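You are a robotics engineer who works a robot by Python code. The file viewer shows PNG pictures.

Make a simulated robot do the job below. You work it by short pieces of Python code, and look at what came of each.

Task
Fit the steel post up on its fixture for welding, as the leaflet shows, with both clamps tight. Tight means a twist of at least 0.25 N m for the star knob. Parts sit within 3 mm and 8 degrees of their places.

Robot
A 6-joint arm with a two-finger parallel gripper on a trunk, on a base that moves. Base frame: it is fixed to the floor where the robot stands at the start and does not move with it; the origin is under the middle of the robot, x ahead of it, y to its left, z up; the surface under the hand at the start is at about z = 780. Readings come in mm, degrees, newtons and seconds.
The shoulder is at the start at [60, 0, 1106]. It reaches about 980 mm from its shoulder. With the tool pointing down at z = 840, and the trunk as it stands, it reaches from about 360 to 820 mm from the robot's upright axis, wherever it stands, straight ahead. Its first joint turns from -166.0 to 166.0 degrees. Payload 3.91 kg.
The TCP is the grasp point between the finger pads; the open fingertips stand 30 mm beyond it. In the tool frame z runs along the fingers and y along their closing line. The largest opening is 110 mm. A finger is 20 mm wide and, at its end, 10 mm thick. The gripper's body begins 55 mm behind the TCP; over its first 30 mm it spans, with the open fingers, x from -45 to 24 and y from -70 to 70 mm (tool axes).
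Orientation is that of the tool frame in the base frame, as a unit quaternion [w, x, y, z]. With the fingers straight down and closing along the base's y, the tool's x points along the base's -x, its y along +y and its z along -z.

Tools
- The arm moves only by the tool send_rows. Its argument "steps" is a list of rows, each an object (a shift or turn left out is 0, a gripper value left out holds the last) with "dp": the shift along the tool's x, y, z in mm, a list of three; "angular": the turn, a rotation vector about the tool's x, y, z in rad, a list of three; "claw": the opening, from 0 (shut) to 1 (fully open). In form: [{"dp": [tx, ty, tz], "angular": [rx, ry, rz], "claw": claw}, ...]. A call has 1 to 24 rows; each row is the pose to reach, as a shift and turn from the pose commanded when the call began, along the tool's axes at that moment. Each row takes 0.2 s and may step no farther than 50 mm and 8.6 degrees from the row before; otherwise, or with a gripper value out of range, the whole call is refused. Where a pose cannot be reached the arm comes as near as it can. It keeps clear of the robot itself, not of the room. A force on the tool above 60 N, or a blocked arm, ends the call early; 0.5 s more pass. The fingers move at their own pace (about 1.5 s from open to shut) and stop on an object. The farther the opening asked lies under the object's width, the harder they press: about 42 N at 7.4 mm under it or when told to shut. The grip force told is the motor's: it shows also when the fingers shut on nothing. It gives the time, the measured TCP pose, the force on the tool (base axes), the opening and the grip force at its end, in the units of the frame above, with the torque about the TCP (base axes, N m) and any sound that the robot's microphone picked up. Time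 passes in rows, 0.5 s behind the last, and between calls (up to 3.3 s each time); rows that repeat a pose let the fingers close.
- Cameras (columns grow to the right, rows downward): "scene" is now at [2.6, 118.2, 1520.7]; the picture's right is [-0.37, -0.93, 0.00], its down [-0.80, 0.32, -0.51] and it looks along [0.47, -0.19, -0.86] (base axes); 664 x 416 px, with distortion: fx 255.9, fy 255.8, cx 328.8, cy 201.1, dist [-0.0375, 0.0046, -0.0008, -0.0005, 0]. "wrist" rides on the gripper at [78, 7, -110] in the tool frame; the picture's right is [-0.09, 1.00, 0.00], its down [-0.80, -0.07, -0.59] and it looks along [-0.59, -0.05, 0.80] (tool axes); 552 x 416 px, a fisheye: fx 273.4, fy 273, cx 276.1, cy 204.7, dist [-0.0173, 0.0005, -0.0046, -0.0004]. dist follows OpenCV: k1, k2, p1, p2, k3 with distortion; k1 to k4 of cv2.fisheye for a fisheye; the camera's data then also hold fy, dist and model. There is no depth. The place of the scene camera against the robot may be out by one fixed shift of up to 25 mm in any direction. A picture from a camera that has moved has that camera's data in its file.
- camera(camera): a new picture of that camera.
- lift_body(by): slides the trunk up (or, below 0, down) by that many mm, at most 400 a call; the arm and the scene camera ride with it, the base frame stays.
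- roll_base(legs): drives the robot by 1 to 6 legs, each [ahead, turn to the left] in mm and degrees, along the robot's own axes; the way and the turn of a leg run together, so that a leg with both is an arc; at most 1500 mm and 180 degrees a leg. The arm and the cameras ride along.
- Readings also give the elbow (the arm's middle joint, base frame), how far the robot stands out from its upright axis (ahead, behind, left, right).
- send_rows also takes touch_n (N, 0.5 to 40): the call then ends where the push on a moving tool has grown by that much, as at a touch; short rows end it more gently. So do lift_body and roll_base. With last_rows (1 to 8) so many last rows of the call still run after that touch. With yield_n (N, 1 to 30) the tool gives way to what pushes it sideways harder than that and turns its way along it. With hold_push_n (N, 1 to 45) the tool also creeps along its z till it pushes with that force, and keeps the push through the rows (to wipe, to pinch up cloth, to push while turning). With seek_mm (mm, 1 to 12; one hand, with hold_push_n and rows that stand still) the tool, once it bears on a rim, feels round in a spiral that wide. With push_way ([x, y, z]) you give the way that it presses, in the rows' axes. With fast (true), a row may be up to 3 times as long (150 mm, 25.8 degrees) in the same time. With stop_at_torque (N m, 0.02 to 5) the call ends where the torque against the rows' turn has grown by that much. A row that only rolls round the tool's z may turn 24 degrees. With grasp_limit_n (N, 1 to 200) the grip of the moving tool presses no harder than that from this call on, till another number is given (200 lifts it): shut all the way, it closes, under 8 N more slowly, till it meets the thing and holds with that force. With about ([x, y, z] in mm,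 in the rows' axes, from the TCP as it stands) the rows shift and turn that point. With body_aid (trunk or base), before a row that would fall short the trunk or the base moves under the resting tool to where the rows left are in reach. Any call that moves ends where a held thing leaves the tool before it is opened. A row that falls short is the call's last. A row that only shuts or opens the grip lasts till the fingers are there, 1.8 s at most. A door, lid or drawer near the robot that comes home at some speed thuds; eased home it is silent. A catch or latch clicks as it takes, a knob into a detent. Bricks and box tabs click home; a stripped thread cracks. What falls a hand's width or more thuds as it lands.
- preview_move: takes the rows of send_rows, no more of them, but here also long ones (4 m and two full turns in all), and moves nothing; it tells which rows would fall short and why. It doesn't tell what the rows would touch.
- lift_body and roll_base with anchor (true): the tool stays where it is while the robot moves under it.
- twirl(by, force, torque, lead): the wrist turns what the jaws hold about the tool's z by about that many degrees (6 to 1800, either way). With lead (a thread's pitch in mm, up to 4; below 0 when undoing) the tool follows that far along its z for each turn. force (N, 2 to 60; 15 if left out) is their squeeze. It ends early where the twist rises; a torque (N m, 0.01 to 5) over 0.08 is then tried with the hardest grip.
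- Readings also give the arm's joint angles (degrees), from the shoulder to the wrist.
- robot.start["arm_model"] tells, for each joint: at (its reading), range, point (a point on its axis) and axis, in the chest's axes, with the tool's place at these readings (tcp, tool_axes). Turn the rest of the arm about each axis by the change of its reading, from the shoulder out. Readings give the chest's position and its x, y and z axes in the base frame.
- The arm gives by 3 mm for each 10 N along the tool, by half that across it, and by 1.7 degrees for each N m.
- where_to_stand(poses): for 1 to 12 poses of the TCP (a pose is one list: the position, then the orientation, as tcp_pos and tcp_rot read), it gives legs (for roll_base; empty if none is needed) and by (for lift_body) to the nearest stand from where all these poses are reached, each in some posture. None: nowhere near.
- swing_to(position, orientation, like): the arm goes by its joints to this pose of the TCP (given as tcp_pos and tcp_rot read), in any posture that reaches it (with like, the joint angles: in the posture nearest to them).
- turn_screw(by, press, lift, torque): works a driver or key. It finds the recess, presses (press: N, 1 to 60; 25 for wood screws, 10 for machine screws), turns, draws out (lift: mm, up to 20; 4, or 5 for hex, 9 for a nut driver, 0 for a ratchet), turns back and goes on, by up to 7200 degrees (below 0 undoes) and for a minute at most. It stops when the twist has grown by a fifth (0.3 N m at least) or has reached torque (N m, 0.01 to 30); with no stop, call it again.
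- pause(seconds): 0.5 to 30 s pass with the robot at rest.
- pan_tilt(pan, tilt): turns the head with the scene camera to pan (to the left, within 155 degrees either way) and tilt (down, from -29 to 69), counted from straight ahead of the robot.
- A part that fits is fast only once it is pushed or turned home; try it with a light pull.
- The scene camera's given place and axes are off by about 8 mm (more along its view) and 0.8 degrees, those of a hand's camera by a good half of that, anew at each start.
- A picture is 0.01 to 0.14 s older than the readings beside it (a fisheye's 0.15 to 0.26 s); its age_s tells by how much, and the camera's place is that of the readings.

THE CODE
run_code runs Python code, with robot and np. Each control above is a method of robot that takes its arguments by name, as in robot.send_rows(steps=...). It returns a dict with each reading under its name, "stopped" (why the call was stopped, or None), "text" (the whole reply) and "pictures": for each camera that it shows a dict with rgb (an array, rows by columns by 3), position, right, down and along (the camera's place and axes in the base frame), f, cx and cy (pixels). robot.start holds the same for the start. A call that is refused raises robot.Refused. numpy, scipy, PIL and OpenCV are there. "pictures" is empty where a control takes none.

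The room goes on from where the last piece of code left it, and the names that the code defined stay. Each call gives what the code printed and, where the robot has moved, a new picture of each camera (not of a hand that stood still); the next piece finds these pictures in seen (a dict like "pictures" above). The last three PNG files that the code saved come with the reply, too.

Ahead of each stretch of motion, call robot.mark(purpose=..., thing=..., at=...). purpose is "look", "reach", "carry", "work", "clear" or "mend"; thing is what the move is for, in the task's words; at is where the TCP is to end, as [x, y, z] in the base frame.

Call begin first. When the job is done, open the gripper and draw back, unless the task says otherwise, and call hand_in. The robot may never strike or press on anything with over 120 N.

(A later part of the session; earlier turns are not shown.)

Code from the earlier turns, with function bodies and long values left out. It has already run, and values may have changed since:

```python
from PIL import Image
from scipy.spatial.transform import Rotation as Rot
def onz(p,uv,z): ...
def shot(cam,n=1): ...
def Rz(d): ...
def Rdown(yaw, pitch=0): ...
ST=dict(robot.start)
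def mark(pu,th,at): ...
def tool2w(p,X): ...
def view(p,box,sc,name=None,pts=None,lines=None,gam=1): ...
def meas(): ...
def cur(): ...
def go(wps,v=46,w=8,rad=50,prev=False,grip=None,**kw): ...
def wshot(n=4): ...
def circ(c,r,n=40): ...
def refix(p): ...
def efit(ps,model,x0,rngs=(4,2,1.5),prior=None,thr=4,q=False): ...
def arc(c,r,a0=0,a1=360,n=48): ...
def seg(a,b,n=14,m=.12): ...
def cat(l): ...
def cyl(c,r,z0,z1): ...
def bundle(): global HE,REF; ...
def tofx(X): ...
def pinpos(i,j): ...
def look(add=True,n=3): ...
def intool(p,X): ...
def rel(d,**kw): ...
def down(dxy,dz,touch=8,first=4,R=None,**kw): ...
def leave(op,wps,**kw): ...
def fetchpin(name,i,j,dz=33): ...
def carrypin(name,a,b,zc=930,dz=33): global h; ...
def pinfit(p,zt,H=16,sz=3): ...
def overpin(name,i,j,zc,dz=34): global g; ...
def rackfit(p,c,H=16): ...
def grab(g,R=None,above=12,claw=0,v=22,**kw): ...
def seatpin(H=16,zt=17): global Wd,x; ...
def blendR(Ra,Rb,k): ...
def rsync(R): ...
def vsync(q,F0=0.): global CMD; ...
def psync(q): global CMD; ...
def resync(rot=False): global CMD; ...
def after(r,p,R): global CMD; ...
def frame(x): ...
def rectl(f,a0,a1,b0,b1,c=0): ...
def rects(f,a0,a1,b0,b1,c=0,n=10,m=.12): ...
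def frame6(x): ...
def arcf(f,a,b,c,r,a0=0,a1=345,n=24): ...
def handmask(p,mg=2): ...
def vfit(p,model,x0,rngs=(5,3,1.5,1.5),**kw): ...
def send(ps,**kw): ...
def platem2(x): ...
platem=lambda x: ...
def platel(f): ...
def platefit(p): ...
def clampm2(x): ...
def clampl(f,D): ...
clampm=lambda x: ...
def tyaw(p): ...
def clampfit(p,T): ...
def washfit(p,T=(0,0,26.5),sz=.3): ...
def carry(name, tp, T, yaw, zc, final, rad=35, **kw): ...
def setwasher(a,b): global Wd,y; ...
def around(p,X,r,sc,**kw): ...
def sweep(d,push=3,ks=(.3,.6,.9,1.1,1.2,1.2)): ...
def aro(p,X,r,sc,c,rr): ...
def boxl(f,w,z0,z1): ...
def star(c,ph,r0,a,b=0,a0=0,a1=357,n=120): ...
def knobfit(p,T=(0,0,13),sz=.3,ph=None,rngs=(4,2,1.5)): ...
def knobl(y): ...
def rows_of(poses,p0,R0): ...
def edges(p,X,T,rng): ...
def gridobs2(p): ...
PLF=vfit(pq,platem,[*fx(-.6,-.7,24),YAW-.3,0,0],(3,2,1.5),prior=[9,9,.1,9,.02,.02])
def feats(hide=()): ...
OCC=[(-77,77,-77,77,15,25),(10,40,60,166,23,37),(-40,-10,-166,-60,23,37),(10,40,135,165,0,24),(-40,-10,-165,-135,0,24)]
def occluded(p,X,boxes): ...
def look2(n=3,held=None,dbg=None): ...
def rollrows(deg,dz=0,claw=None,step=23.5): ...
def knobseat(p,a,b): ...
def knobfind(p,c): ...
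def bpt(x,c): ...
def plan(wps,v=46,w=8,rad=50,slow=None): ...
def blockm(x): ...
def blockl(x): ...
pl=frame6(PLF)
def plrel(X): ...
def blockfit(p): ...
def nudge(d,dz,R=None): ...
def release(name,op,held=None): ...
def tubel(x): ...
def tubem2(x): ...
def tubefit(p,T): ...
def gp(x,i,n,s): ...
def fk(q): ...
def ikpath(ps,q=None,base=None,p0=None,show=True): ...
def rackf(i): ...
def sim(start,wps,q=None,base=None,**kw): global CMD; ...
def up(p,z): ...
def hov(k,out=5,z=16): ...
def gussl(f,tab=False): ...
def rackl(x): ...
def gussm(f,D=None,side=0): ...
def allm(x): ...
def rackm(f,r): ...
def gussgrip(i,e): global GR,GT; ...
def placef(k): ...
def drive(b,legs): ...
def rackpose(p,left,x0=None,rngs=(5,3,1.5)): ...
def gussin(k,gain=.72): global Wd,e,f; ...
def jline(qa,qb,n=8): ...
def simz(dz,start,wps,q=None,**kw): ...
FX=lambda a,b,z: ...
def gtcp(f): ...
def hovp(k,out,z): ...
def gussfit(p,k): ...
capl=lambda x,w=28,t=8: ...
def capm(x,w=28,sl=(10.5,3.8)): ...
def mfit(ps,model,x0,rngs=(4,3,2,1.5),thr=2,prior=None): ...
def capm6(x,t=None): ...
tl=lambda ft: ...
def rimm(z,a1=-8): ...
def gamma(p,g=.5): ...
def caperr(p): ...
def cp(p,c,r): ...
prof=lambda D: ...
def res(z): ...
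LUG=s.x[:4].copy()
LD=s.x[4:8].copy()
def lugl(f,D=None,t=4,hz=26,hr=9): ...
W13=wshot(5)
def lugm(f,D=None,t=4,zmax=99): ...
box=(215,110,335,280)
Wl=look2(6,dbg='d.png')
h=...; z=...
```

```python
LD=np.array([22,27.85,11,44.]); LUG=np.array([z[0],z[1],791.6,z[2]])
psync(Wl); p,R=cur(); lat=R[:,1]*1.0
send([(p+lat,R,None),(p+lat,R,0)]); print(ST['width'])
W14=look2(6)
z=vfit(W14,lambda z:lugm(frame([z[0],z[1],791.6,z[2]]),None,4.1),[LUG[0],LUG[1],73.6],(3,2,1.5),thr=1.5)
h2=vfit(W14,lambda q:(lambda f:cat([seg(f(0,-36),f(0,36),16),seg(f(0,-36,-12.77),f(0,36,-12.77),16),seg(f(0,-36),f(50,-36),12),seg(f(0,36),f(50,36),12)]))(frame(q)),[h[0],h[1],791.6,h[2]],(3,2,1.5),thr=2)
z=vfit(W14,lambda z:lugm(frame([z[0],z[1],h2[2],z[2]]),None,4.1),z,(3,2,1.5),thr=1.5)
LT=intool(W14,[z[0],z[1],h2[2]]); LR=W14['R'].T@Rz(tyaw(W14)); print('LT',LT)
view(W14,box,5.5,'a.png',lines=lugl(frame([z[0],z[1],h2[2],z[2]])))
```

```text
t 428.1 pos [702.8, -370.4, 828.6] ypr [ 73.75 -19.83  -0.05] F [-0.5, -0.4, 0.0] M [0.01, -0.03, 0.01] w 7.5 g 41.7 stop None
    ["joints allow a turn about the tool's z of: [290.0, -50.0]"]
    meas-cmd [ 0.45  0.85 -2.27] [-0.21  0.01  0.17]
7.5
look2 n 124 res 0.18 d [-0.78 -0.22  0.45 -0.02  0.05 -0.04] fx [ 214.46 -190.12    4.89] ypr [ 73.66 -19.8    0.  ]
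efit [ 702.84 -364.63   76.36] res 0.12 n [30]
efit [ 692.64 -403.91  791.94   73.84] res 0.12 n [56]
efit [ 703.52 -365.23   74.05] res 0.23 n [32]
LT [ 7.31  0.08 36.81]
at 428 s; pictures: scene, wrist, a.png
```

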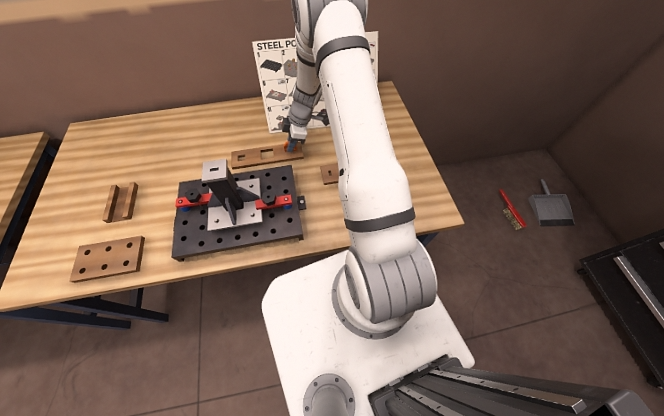

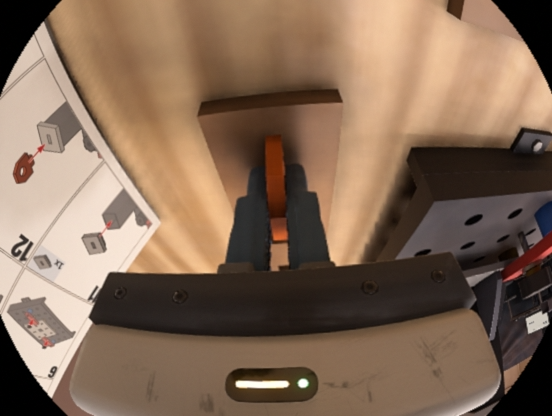

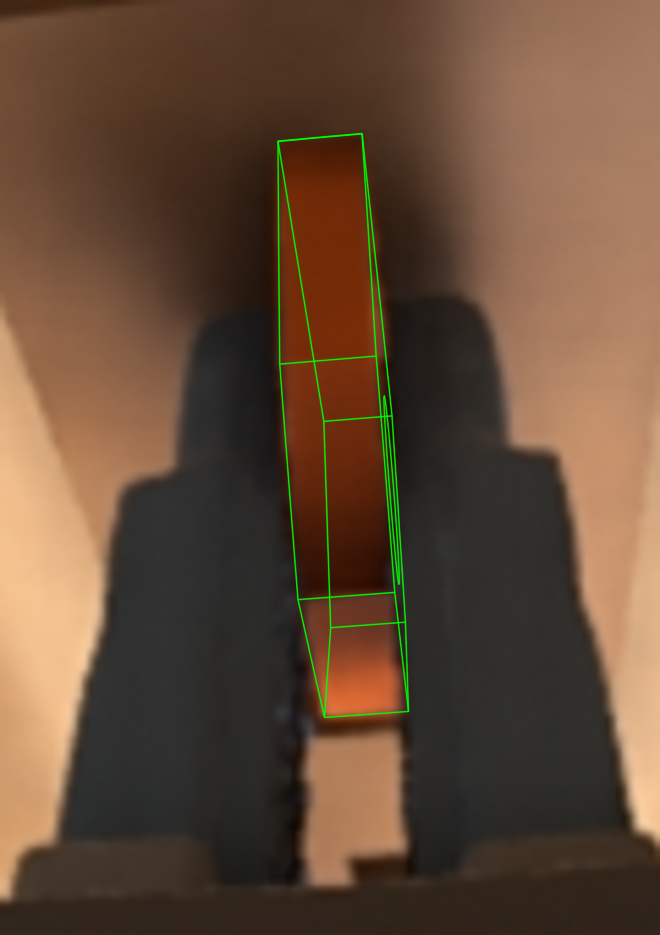

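```python
CS=pl(0.05,-0.7,159.7); Rt=Rz(73.6)@LR.T; tf=CS-Rt@LT; t=tf+[0,0,18]
p,R=cur()
wf=[(p+[0,0,80],R),(np.array([645,-285,1050.]),Rt),(t+[12,-18,32],Rt),(t,Rt)]
ps=plan(wf,rad=35); Q=ikpath(ps)
for p_,R_,c in ps: print(plrel(p_+R_@LT).round(),end='; ')
assert Q[:,2].max()<143 and np.abs(Q[:,5]).max()<160 and Q[:,4].min()>15
mark('carry','lifting lug',tf); go(wf,rad=35)
```

```text
n 15 end [-23.  12. 123.  28.  37. -77.] min [ -23.   10.   99.   26.   34. -117.] max [  6.  52. 123.  37.  46. -77.] step [5. 5. 3. 3. 3. 5.] err 0.0
[ 216. -183.  -30.]; [ 214. -181.   13.]; [ 200. -169.   52.]; [ 180. -153.   88.]; [ 160. -136.  123.]; [ 138. -118.  156.]; [108. -93. 175.]; [ 76. -65. 187.]; [ 44. -38. 199.]; [ 21. -18. 203.]; [  9.  -8. 195.]; [  4.  -4. 186.]; [  2.  -2. 181.]; [  0.  -1. 178.]; [  0.  -1. 178.]; t 431.3 pos [548.1, -134.3, 1063.1] ypr [ 73.75 -19.83  -0.05] F [0.2, 0.4, -0.5] M [0.0, 0.03, 0.01] w 7.5 g 41.6 stop None
    ["joints allow a turn about the tool's z of: [250.0, -90.0]"]
    meas-cmd [1.56 0.66 0.13] [ 0.02 -0.06  0.13]
at 431 s; pictures: scene, wrist
```

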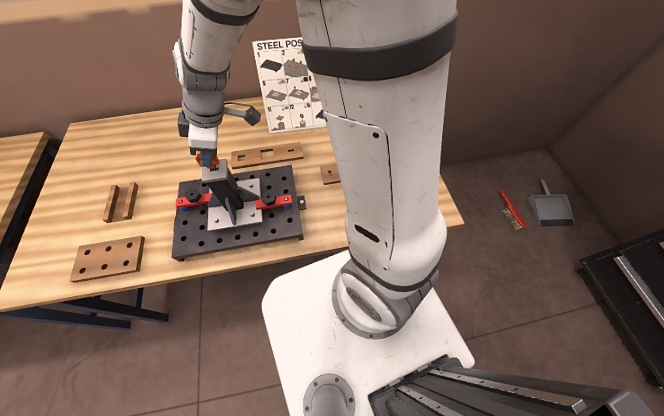

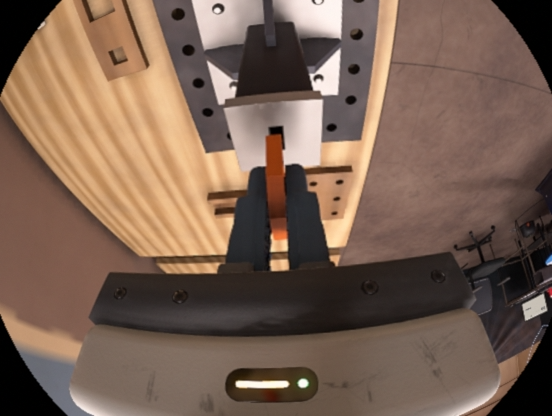

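```python
LH=(-30,32,-6,6,-12,50)
def capo(z):
    f=frame(z); return cat([seg(f(-28,-28),f(-28,-7),10),seg(f(-28,7),f(-28,28),10),seg(f(-28,-28,-10),f(-28,-7,-10),10),seg(f(-28,7,-10),f(-28,28,-10),10),seg(f(-28,-28),f(28,-28),20),seg(f(-28,28),f(28,28),20)])
def lugerr(W):
    c=vfit(W,lambda z:capo([z[0],z[1],CS[2],z[2]]),[CS[0],CS[1],73.5],(3,2,1.5),thr=2)
    c4=vfit(W,capo,[c[0],c[1],CS[2],c[2]],(2,1.5),thr=2)
    M=W['R']@LR; o=tool2w(W,LT)
    mk=lambda z:(lambda a,b,c=0:o+M@(np.array([a,b,c],float)+[z[0],z[1],0]))
    z=vfit(W,lambda z:lugm(mk(z),None,4.1),[0,0],(2,1.5),thr=2,prior=[2,2],q=True); f=mk(z)
    e=f(0,0,-5)-np.array([c[0],c[1],CS[2]-5])
    print('cap',plrel([c[0],c[1],CS[2]]),plrel(c4[:3]),'slip',z,'err (u,v,z)',e@Rz(PLF[3]),'ang',np.degrees(Rot.from_matrix(Rz(c[2]).T@M).as_rotvec()))
    view(W,(195,80,355,260),5.5,'a.png',lines=lugl(f)+capl([c[0],c[1],CS[2],c[2]],28,10)); return e
Wc=look2(6,held=LH); e=lugerr(Wc)
```

```text
look2 n 242 res 0.13 d [-0.49  0.06  1.18  0.07 -0.   -0.07] fx [  0.46  -5.94 240.12] ypr [ 73.61 -19.89   0.  ]
efit [ 548.06 -130.03   73.39] res 0.14 n [80]
efit [ 548.09 -129.96 1007.75   73.38] res 0.14 n [80]
cap [  0.19  -1.13 159.7 ] [  0.2   -1.06 159.59] slip [-0.14  0.1 ] err (u,v,z) [ 0.58  1.35 19.32] ang [-0.   -0.09  0.21]
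at 431 s; pictures: a.png
```

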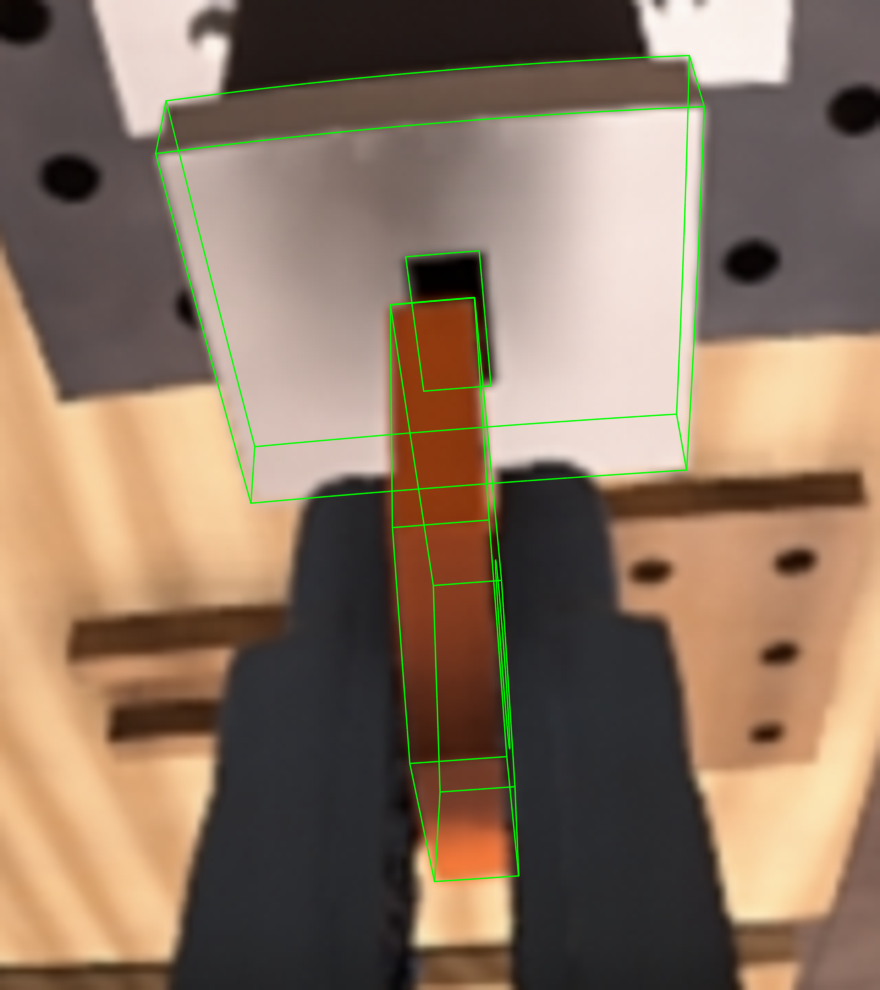

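```python
psync(Wc); nudge(-e*.72,e[2]-13.5)
```

```text
t 432.0 pos [547.4, -134.2, 1058.3] ypr [ 73.66 -19.73   0.04] F [0.5, -0.1, -0.9] M [-0.01, 0.02, -0.03] w 7.5 g 42.3 stop None
    ["joints allow a turn about the tool's z of: [250.0, -90.0]"]
    meas-cmd [ 0.47  0.86 -0.16] [-0.07  0.06  0.04]
at 432 s; pictures: scene, wrist
```

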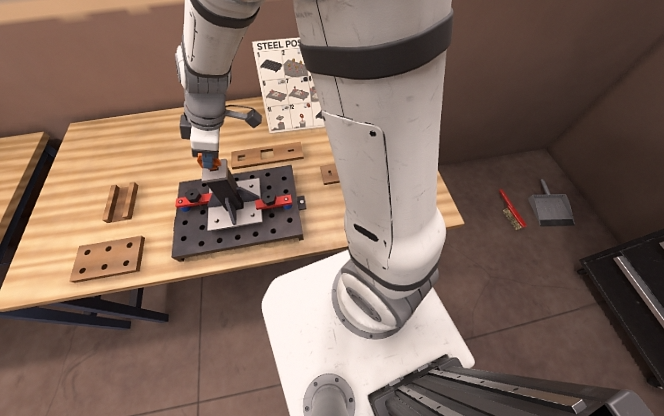

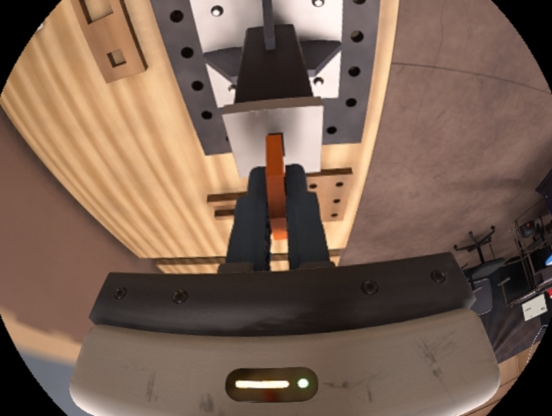

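```python
Wd=look2(5,held=LH); e=lugerr(Wd)
```

```text
look2 n 246 res 0.13 d [-0.2  -1.11  0.92  0.16  0.08 -0.02] fx [  0.36  -7.08 235.07] ypr [ 73.63 -19.92   0.14]
efit [ 548.36 -130.26   73.32] res 0.15 n [79]
efit [ 548.41 -130.07 1007.57   73.32] res 0.14 n [79]
cap [  0.55  -1.27 159.7 ] [  0.55  -1.08 159.42] slip [-0.15  0.14] err (u,v,z) [-0.02  0.36 14.27] ang [ 0.13 -0.12  0.36]
at 432 s; pictures: a.png
```

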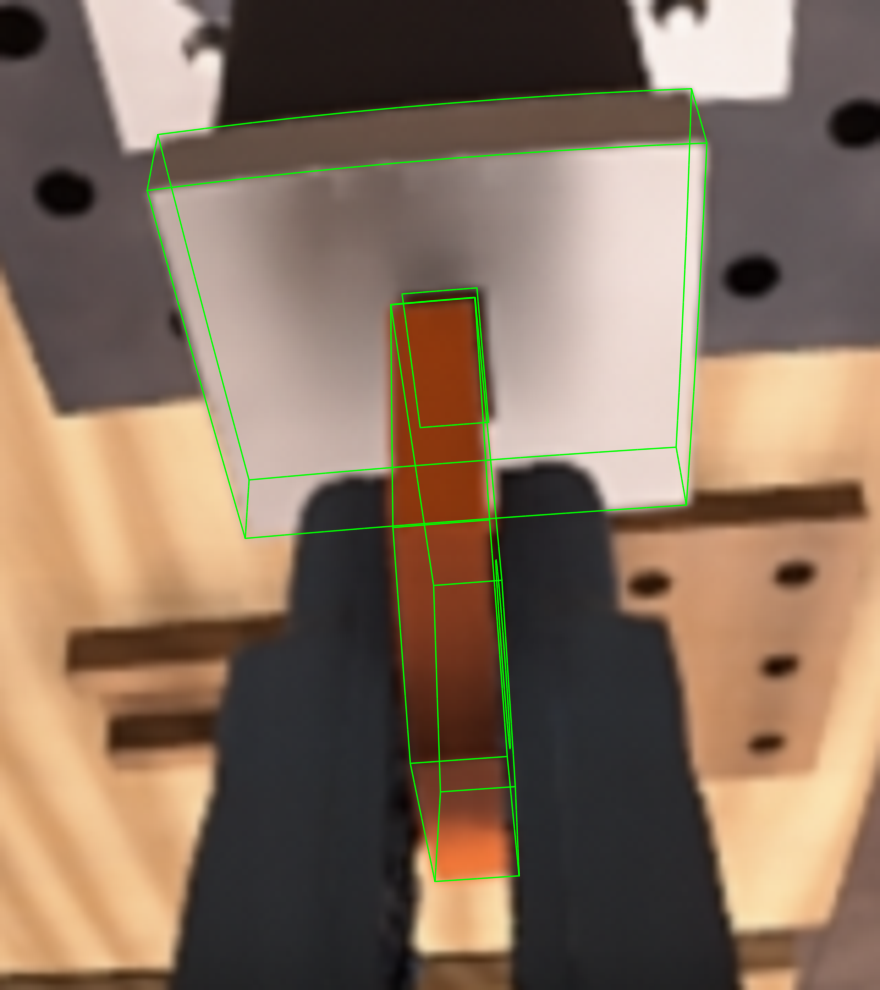

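```python
psync(Wd); down(-e*.7,e[2]+2.5,touch=5,first=1)
Wd=look2(5,held=LH); e=lugerr(Wd)
```

```text
t 433.6 pos [547.6, -134.5, 1045.6] ypr [ 73.74 -19.74   0.02] F [-0.8, -0.1, 1.0] M [-0.01, -0.01, 0.01] w 7.5 g 41.7 stop stopped in row 5: the force on the tool changed by as much as was asked; the commanded pose now lies on the row's line, as far along as the tool got
    ["joints allow a turn about the tool's z of: [250.0, -90.0]", "stopped in row 5: the force on the tool changed by as much as was asked; the commanded pose now lies on the row's line, as far along as the tool got"]
look2 n 241 res 0.13 d [-0.47 -0.62  0.02  0.19  0.02  0.01] fx [  0.24  -6.92 221.47] ypr [ 73.65 -19.96   0.1 ]
efit [ 548.57 -129.7    73.42] res 0.24 n [79]
efit [ 548.64 -129.48 1007.55   73.37] res 0.15 n [79]
cap [  0.59  -0.68 159.7 ] [  0.6   -0.45 159.4 ] slip [ 0.01 -0.16] err (u,v,z) [0.15 0.12 0.67] ang [ 0.09 -0.16  0.26]
at 434 s; pictures: scene, wrist, a.png
```

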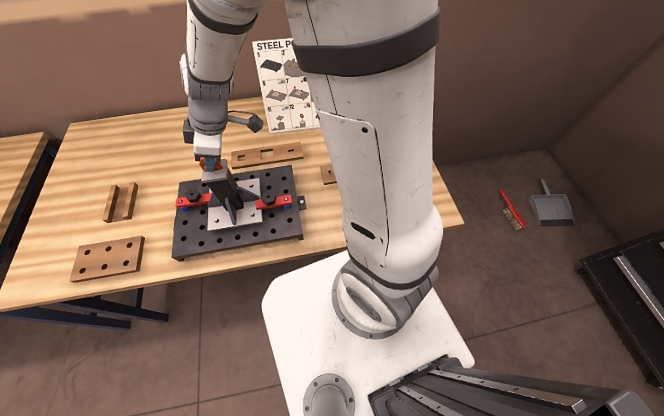

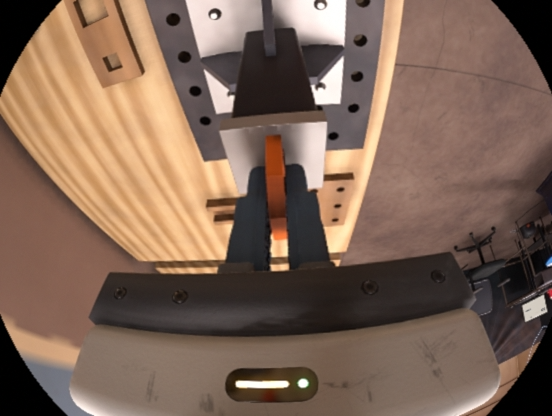

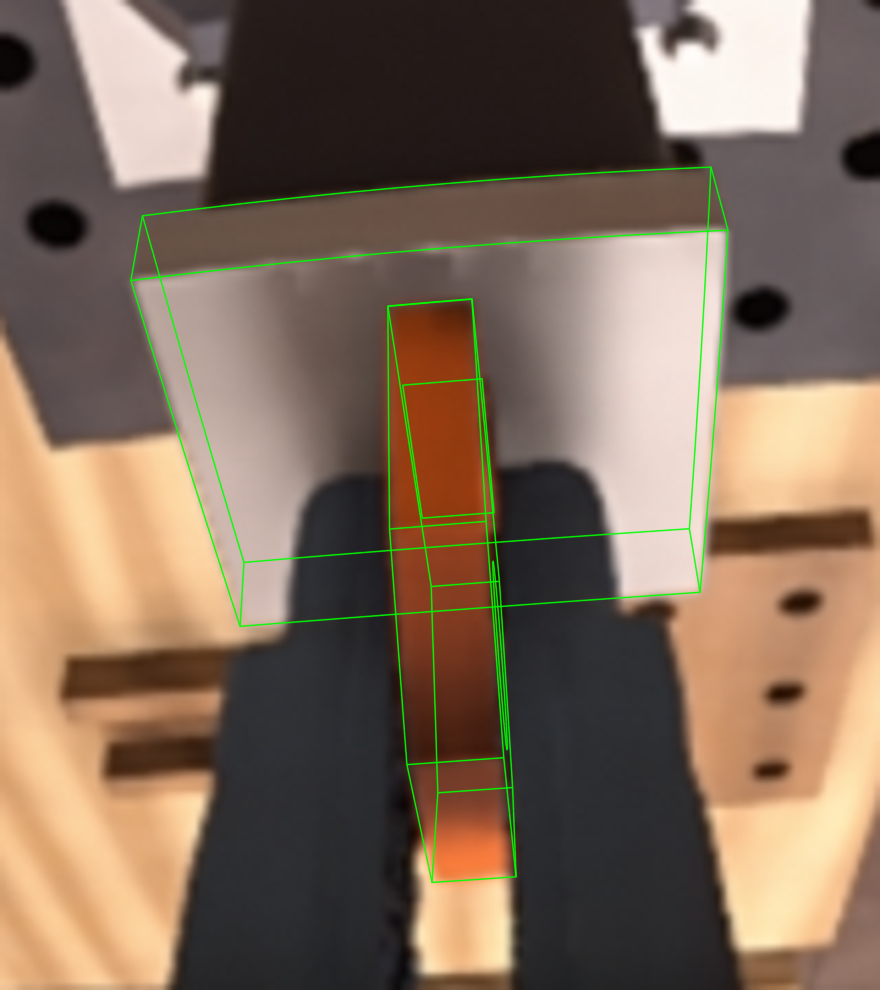

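```python
Wz=release('lifting lug',28,LH); e=lugerr(Wz)
p,R=cur(); end=FX(55,-200,1090)
wz=[(p+Rz(73.6)@[-18,0,55],R,28),(end,Rdown(88,32),95)]
ps=plan(wz,rad=30); Q=ikpath(ps)
assert Q[:,2].max()<143 and np.abs(Q[:,5]).max()<160 and Q[:,4].min()>15
mark('clear','steel post',end); go(wz,rad=30)
```

```text
t 434.4 pos [547.8, -134.4, 1045.4] ypr [ 73.74 -19.74   0.02] F [-0.1, -0.1, 0.5] M [-0.02, -0.02, 0.04] w 27.8 g 0.0 stop None
    ['mean force: [0.16, 0.02, 0.22]', "joints allow a turn about the tool's z of: [250.0, -90.0]"]
    meas-cmd [ 0.2  0.1 -0.2] [-0.03  0.02  0.07]
look2 n 243 res 0.13 d [-0.55 -0.63 -0.08  0.17  0.01  0.  ] fx [  0.34  -6.79 221.16] ypr [ 73.65 -19.94   0.09]
efit [ 548.45 -129.66   73.66] res 0.25 n [61]
efit [ 548.53 -129.49 1007.61   73.65] res 0.24 n [61]
cap [  0.47  -0.67 159.7 ] [  0.49  -0.49 159.46] slip [0.35 0.19] err (u,v,z) [0.02 0.56 0.37] ang [ 0.08 -0.14  0.02]
n 10 end [  11.   13.  120.   36.   61. -126.] min [ -23.    7.  120.   27.   35. -126.] max [ 11.  13. 124.  36.  61. -77.] step [ 8.  4.  1.  5.  5. 15.] err 0.0
t 436.7 pos [544.0, -336.4, 1090.7] ypr [ 87.95 -32.2    0.09] F [0.3, -0.2, 0.3] M [0.0, 0.03, -0.01] w 95.4 g 0.1 stop None
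    ["joints allow a turn about the tool's z of: [290.0, -40.0]"]
    meas-cmd [-2.1  -0.58  0.7 ] [ 0.2   0.07 -0.  ]
at 437 s; pictures: scene, wrist, a.png
```

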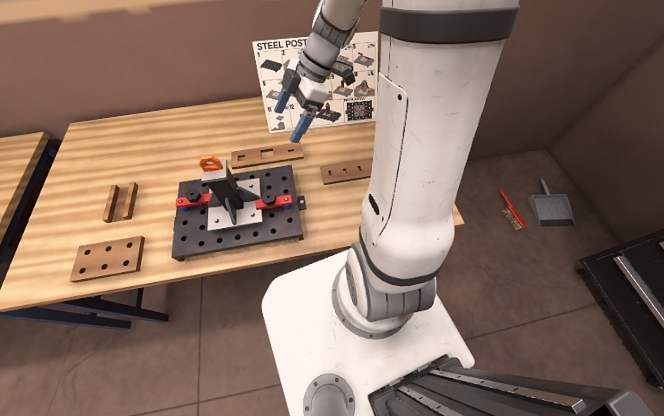

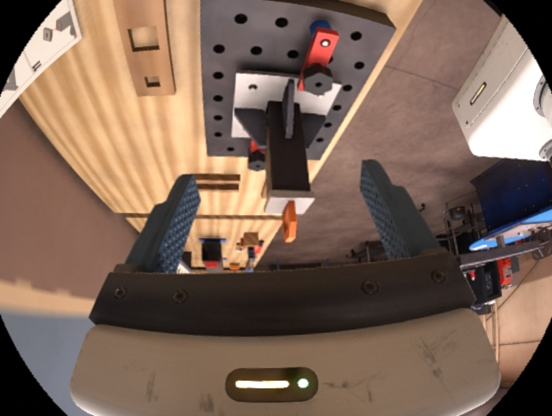

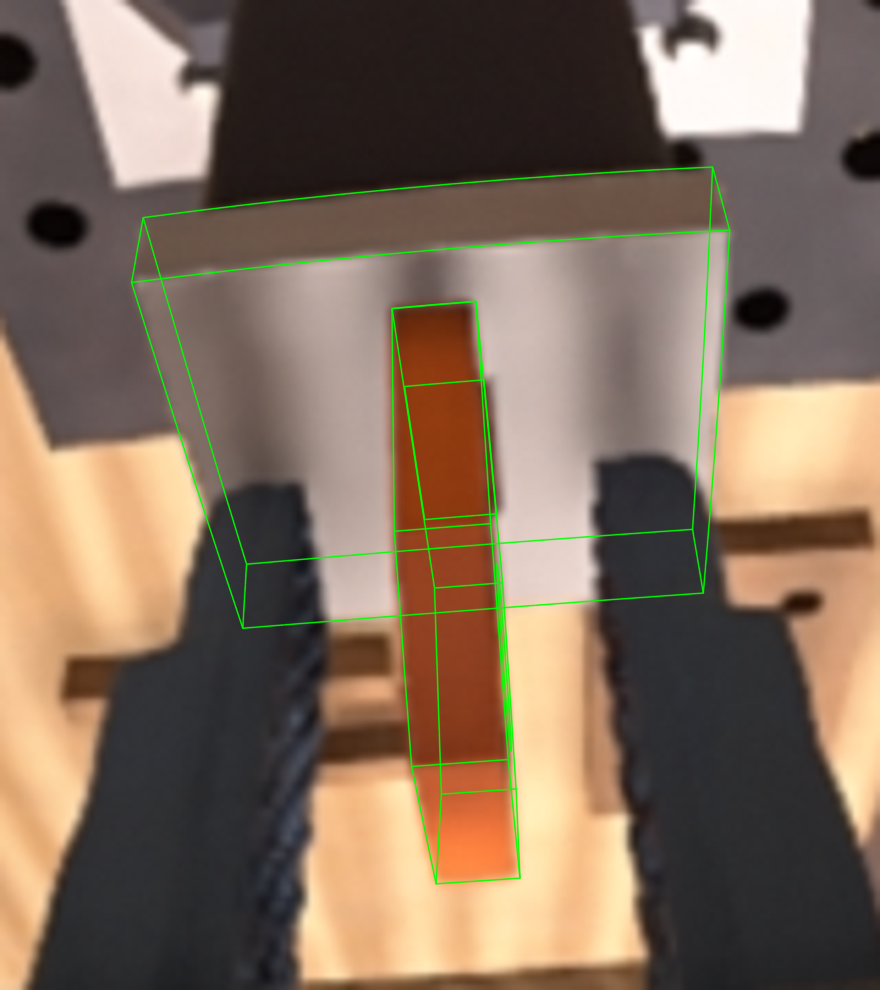

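```python
OCC.append((-28,28,-28,28,170,230))
WF=look2(8); SF=shot('scene',8)
L=tl(frame([*pl(0,0,150),PLF[3]+90]))[2:]+capl([*pl(0,0,160),PLF[3]+90],28,10)+lugl(frame([*pl(0,0,160),PLF[3]+90]))
for k in(0,1,2): L+=gussl(placef(k)[0])
bx=(160,0,400,280)
Image.fromarray(np.hstack([view(WF,bx,3.3,gam=.65),view(WF,bx,3.3,gam=.65,lines=L)])).save('a.png')
view(SF,(160,125,320,270),7,'b.png',gam=.7)
view(SF,(0,0,520,300),2.8,'c.png')
```

```text
look2 n 373 res 0.23 d [ 0.26 -0.47 -1.18  0.19  0.14  0.06] fx [  53.53 -201.52  265.36] ypr [ 87.93 -32.4    0.22]
at 437 s; pictures: a.png, b.png, c.png
```

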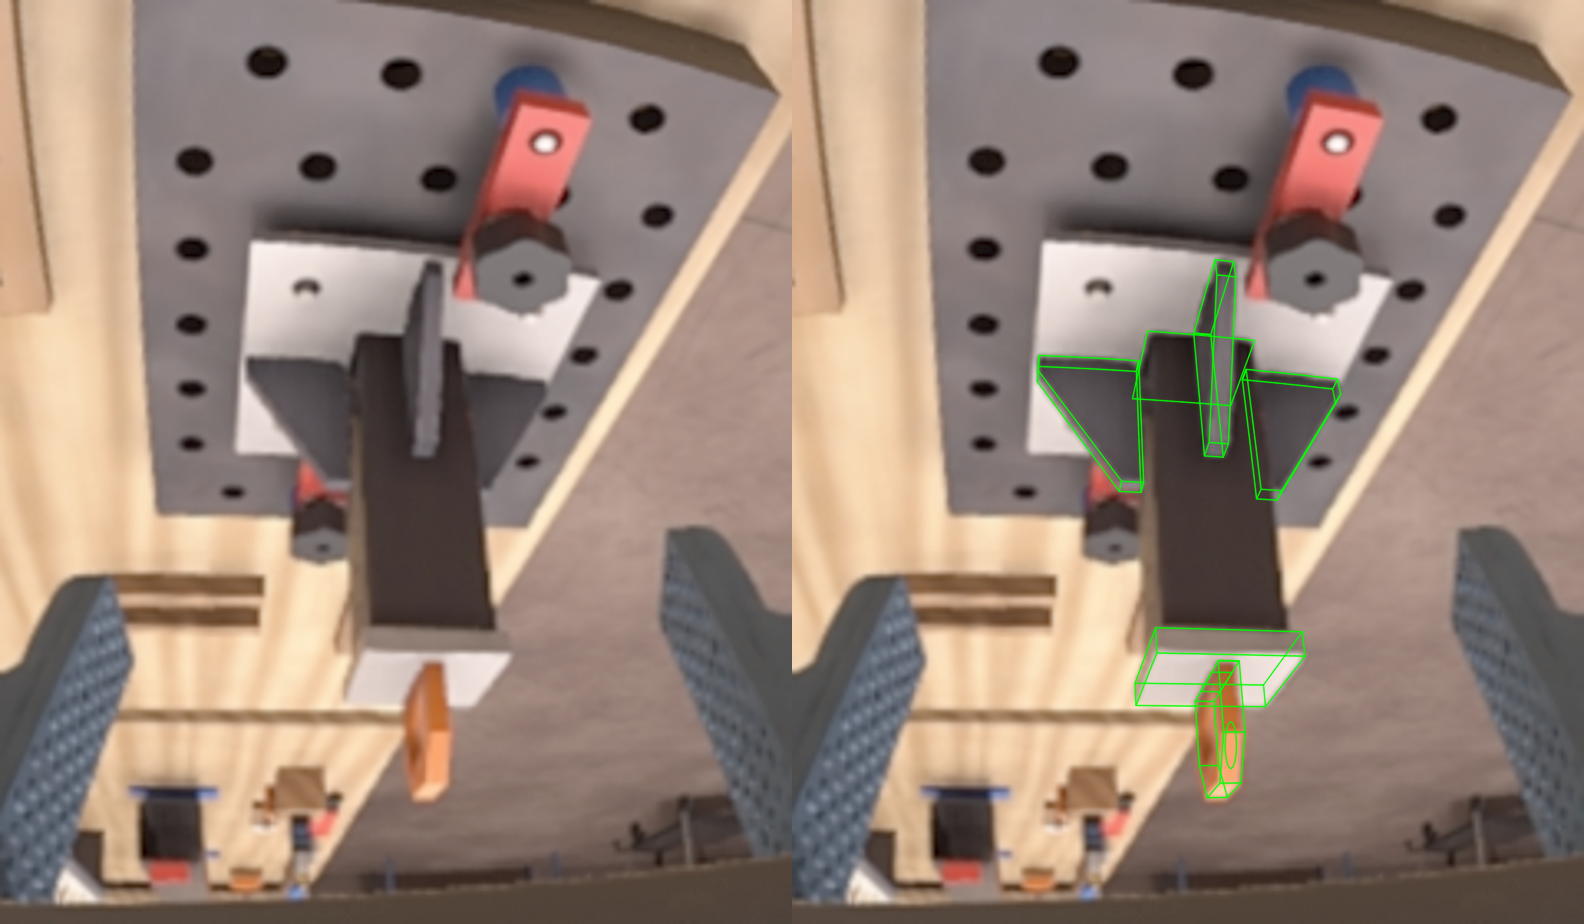

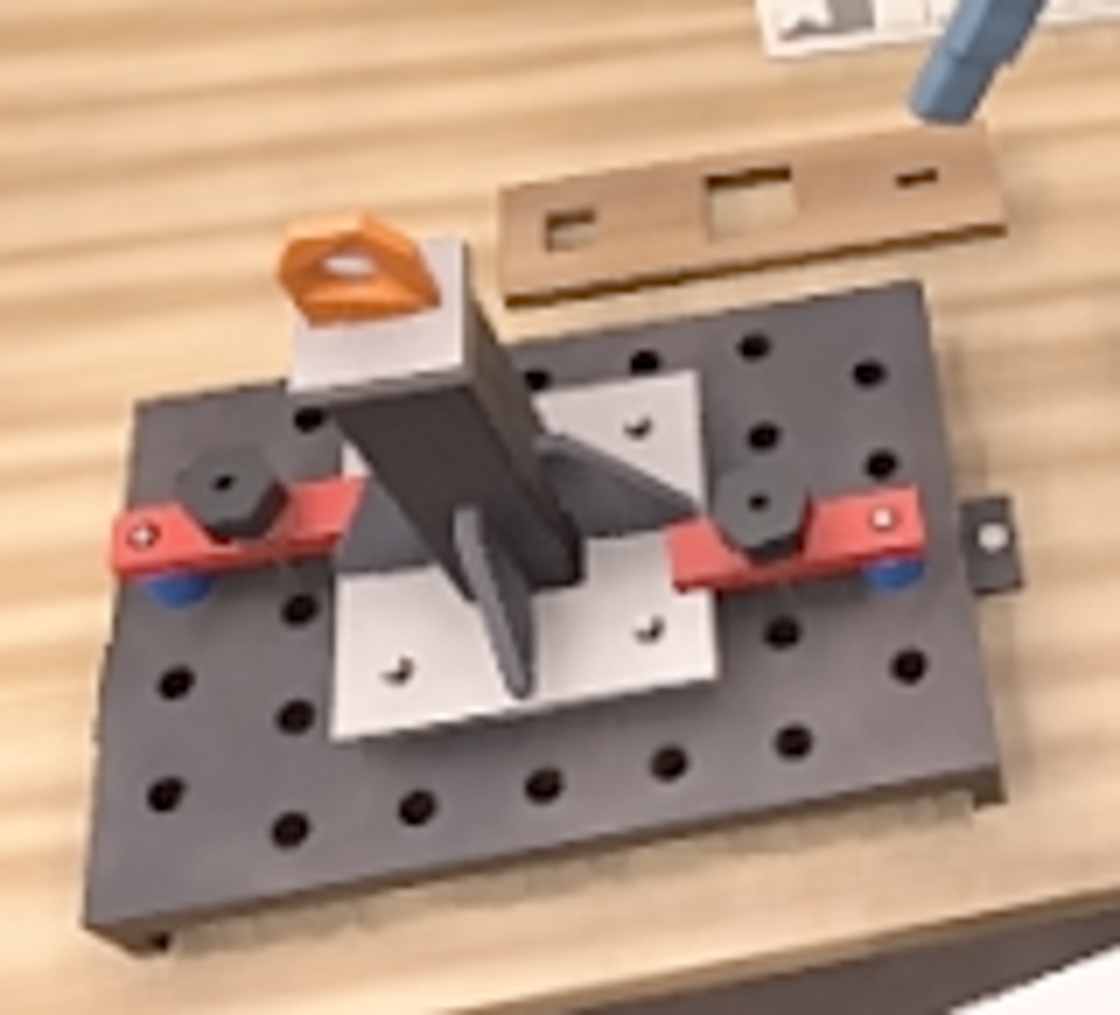

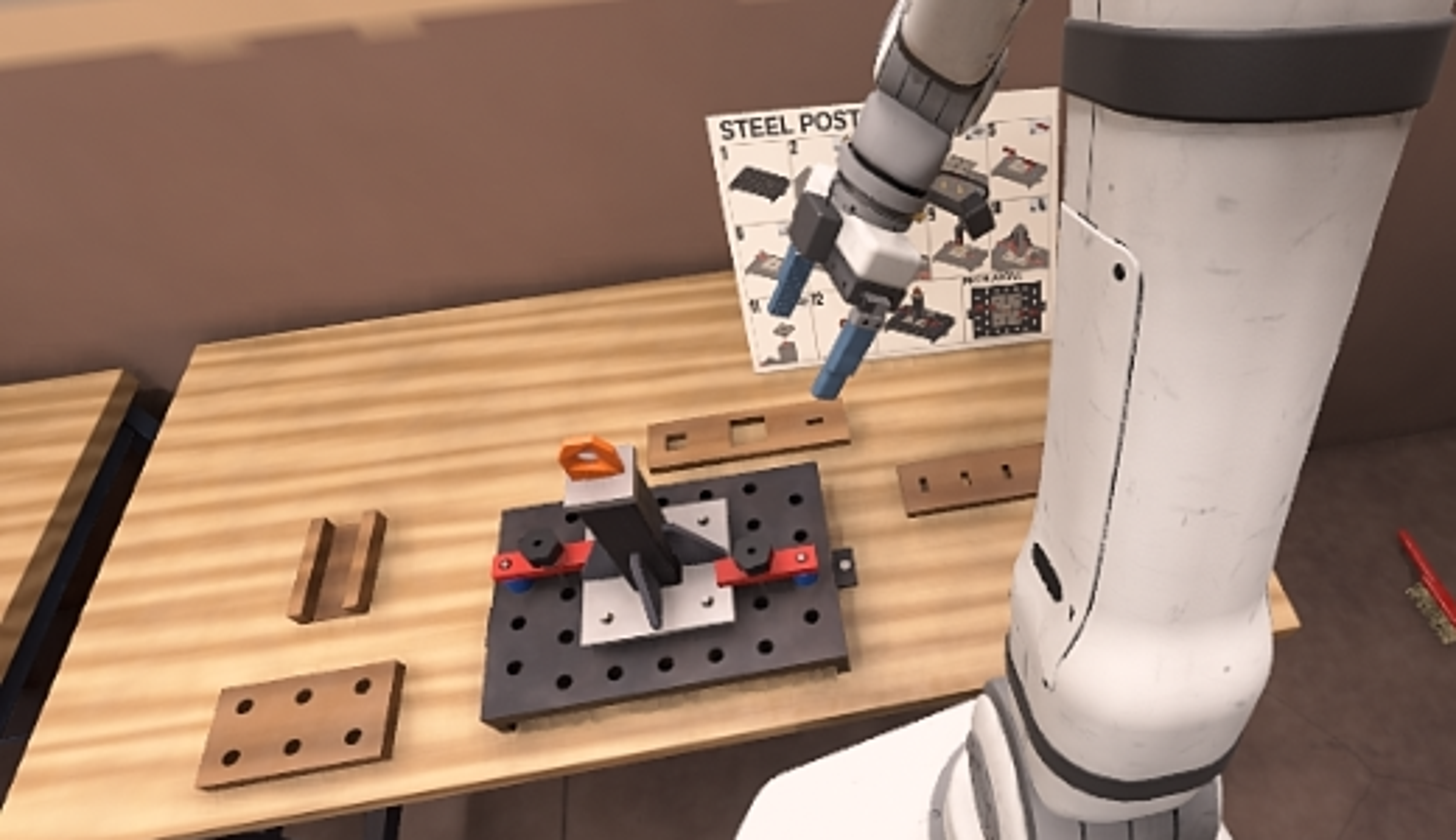

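Request:
hand_in()

```text
Handed in.
```

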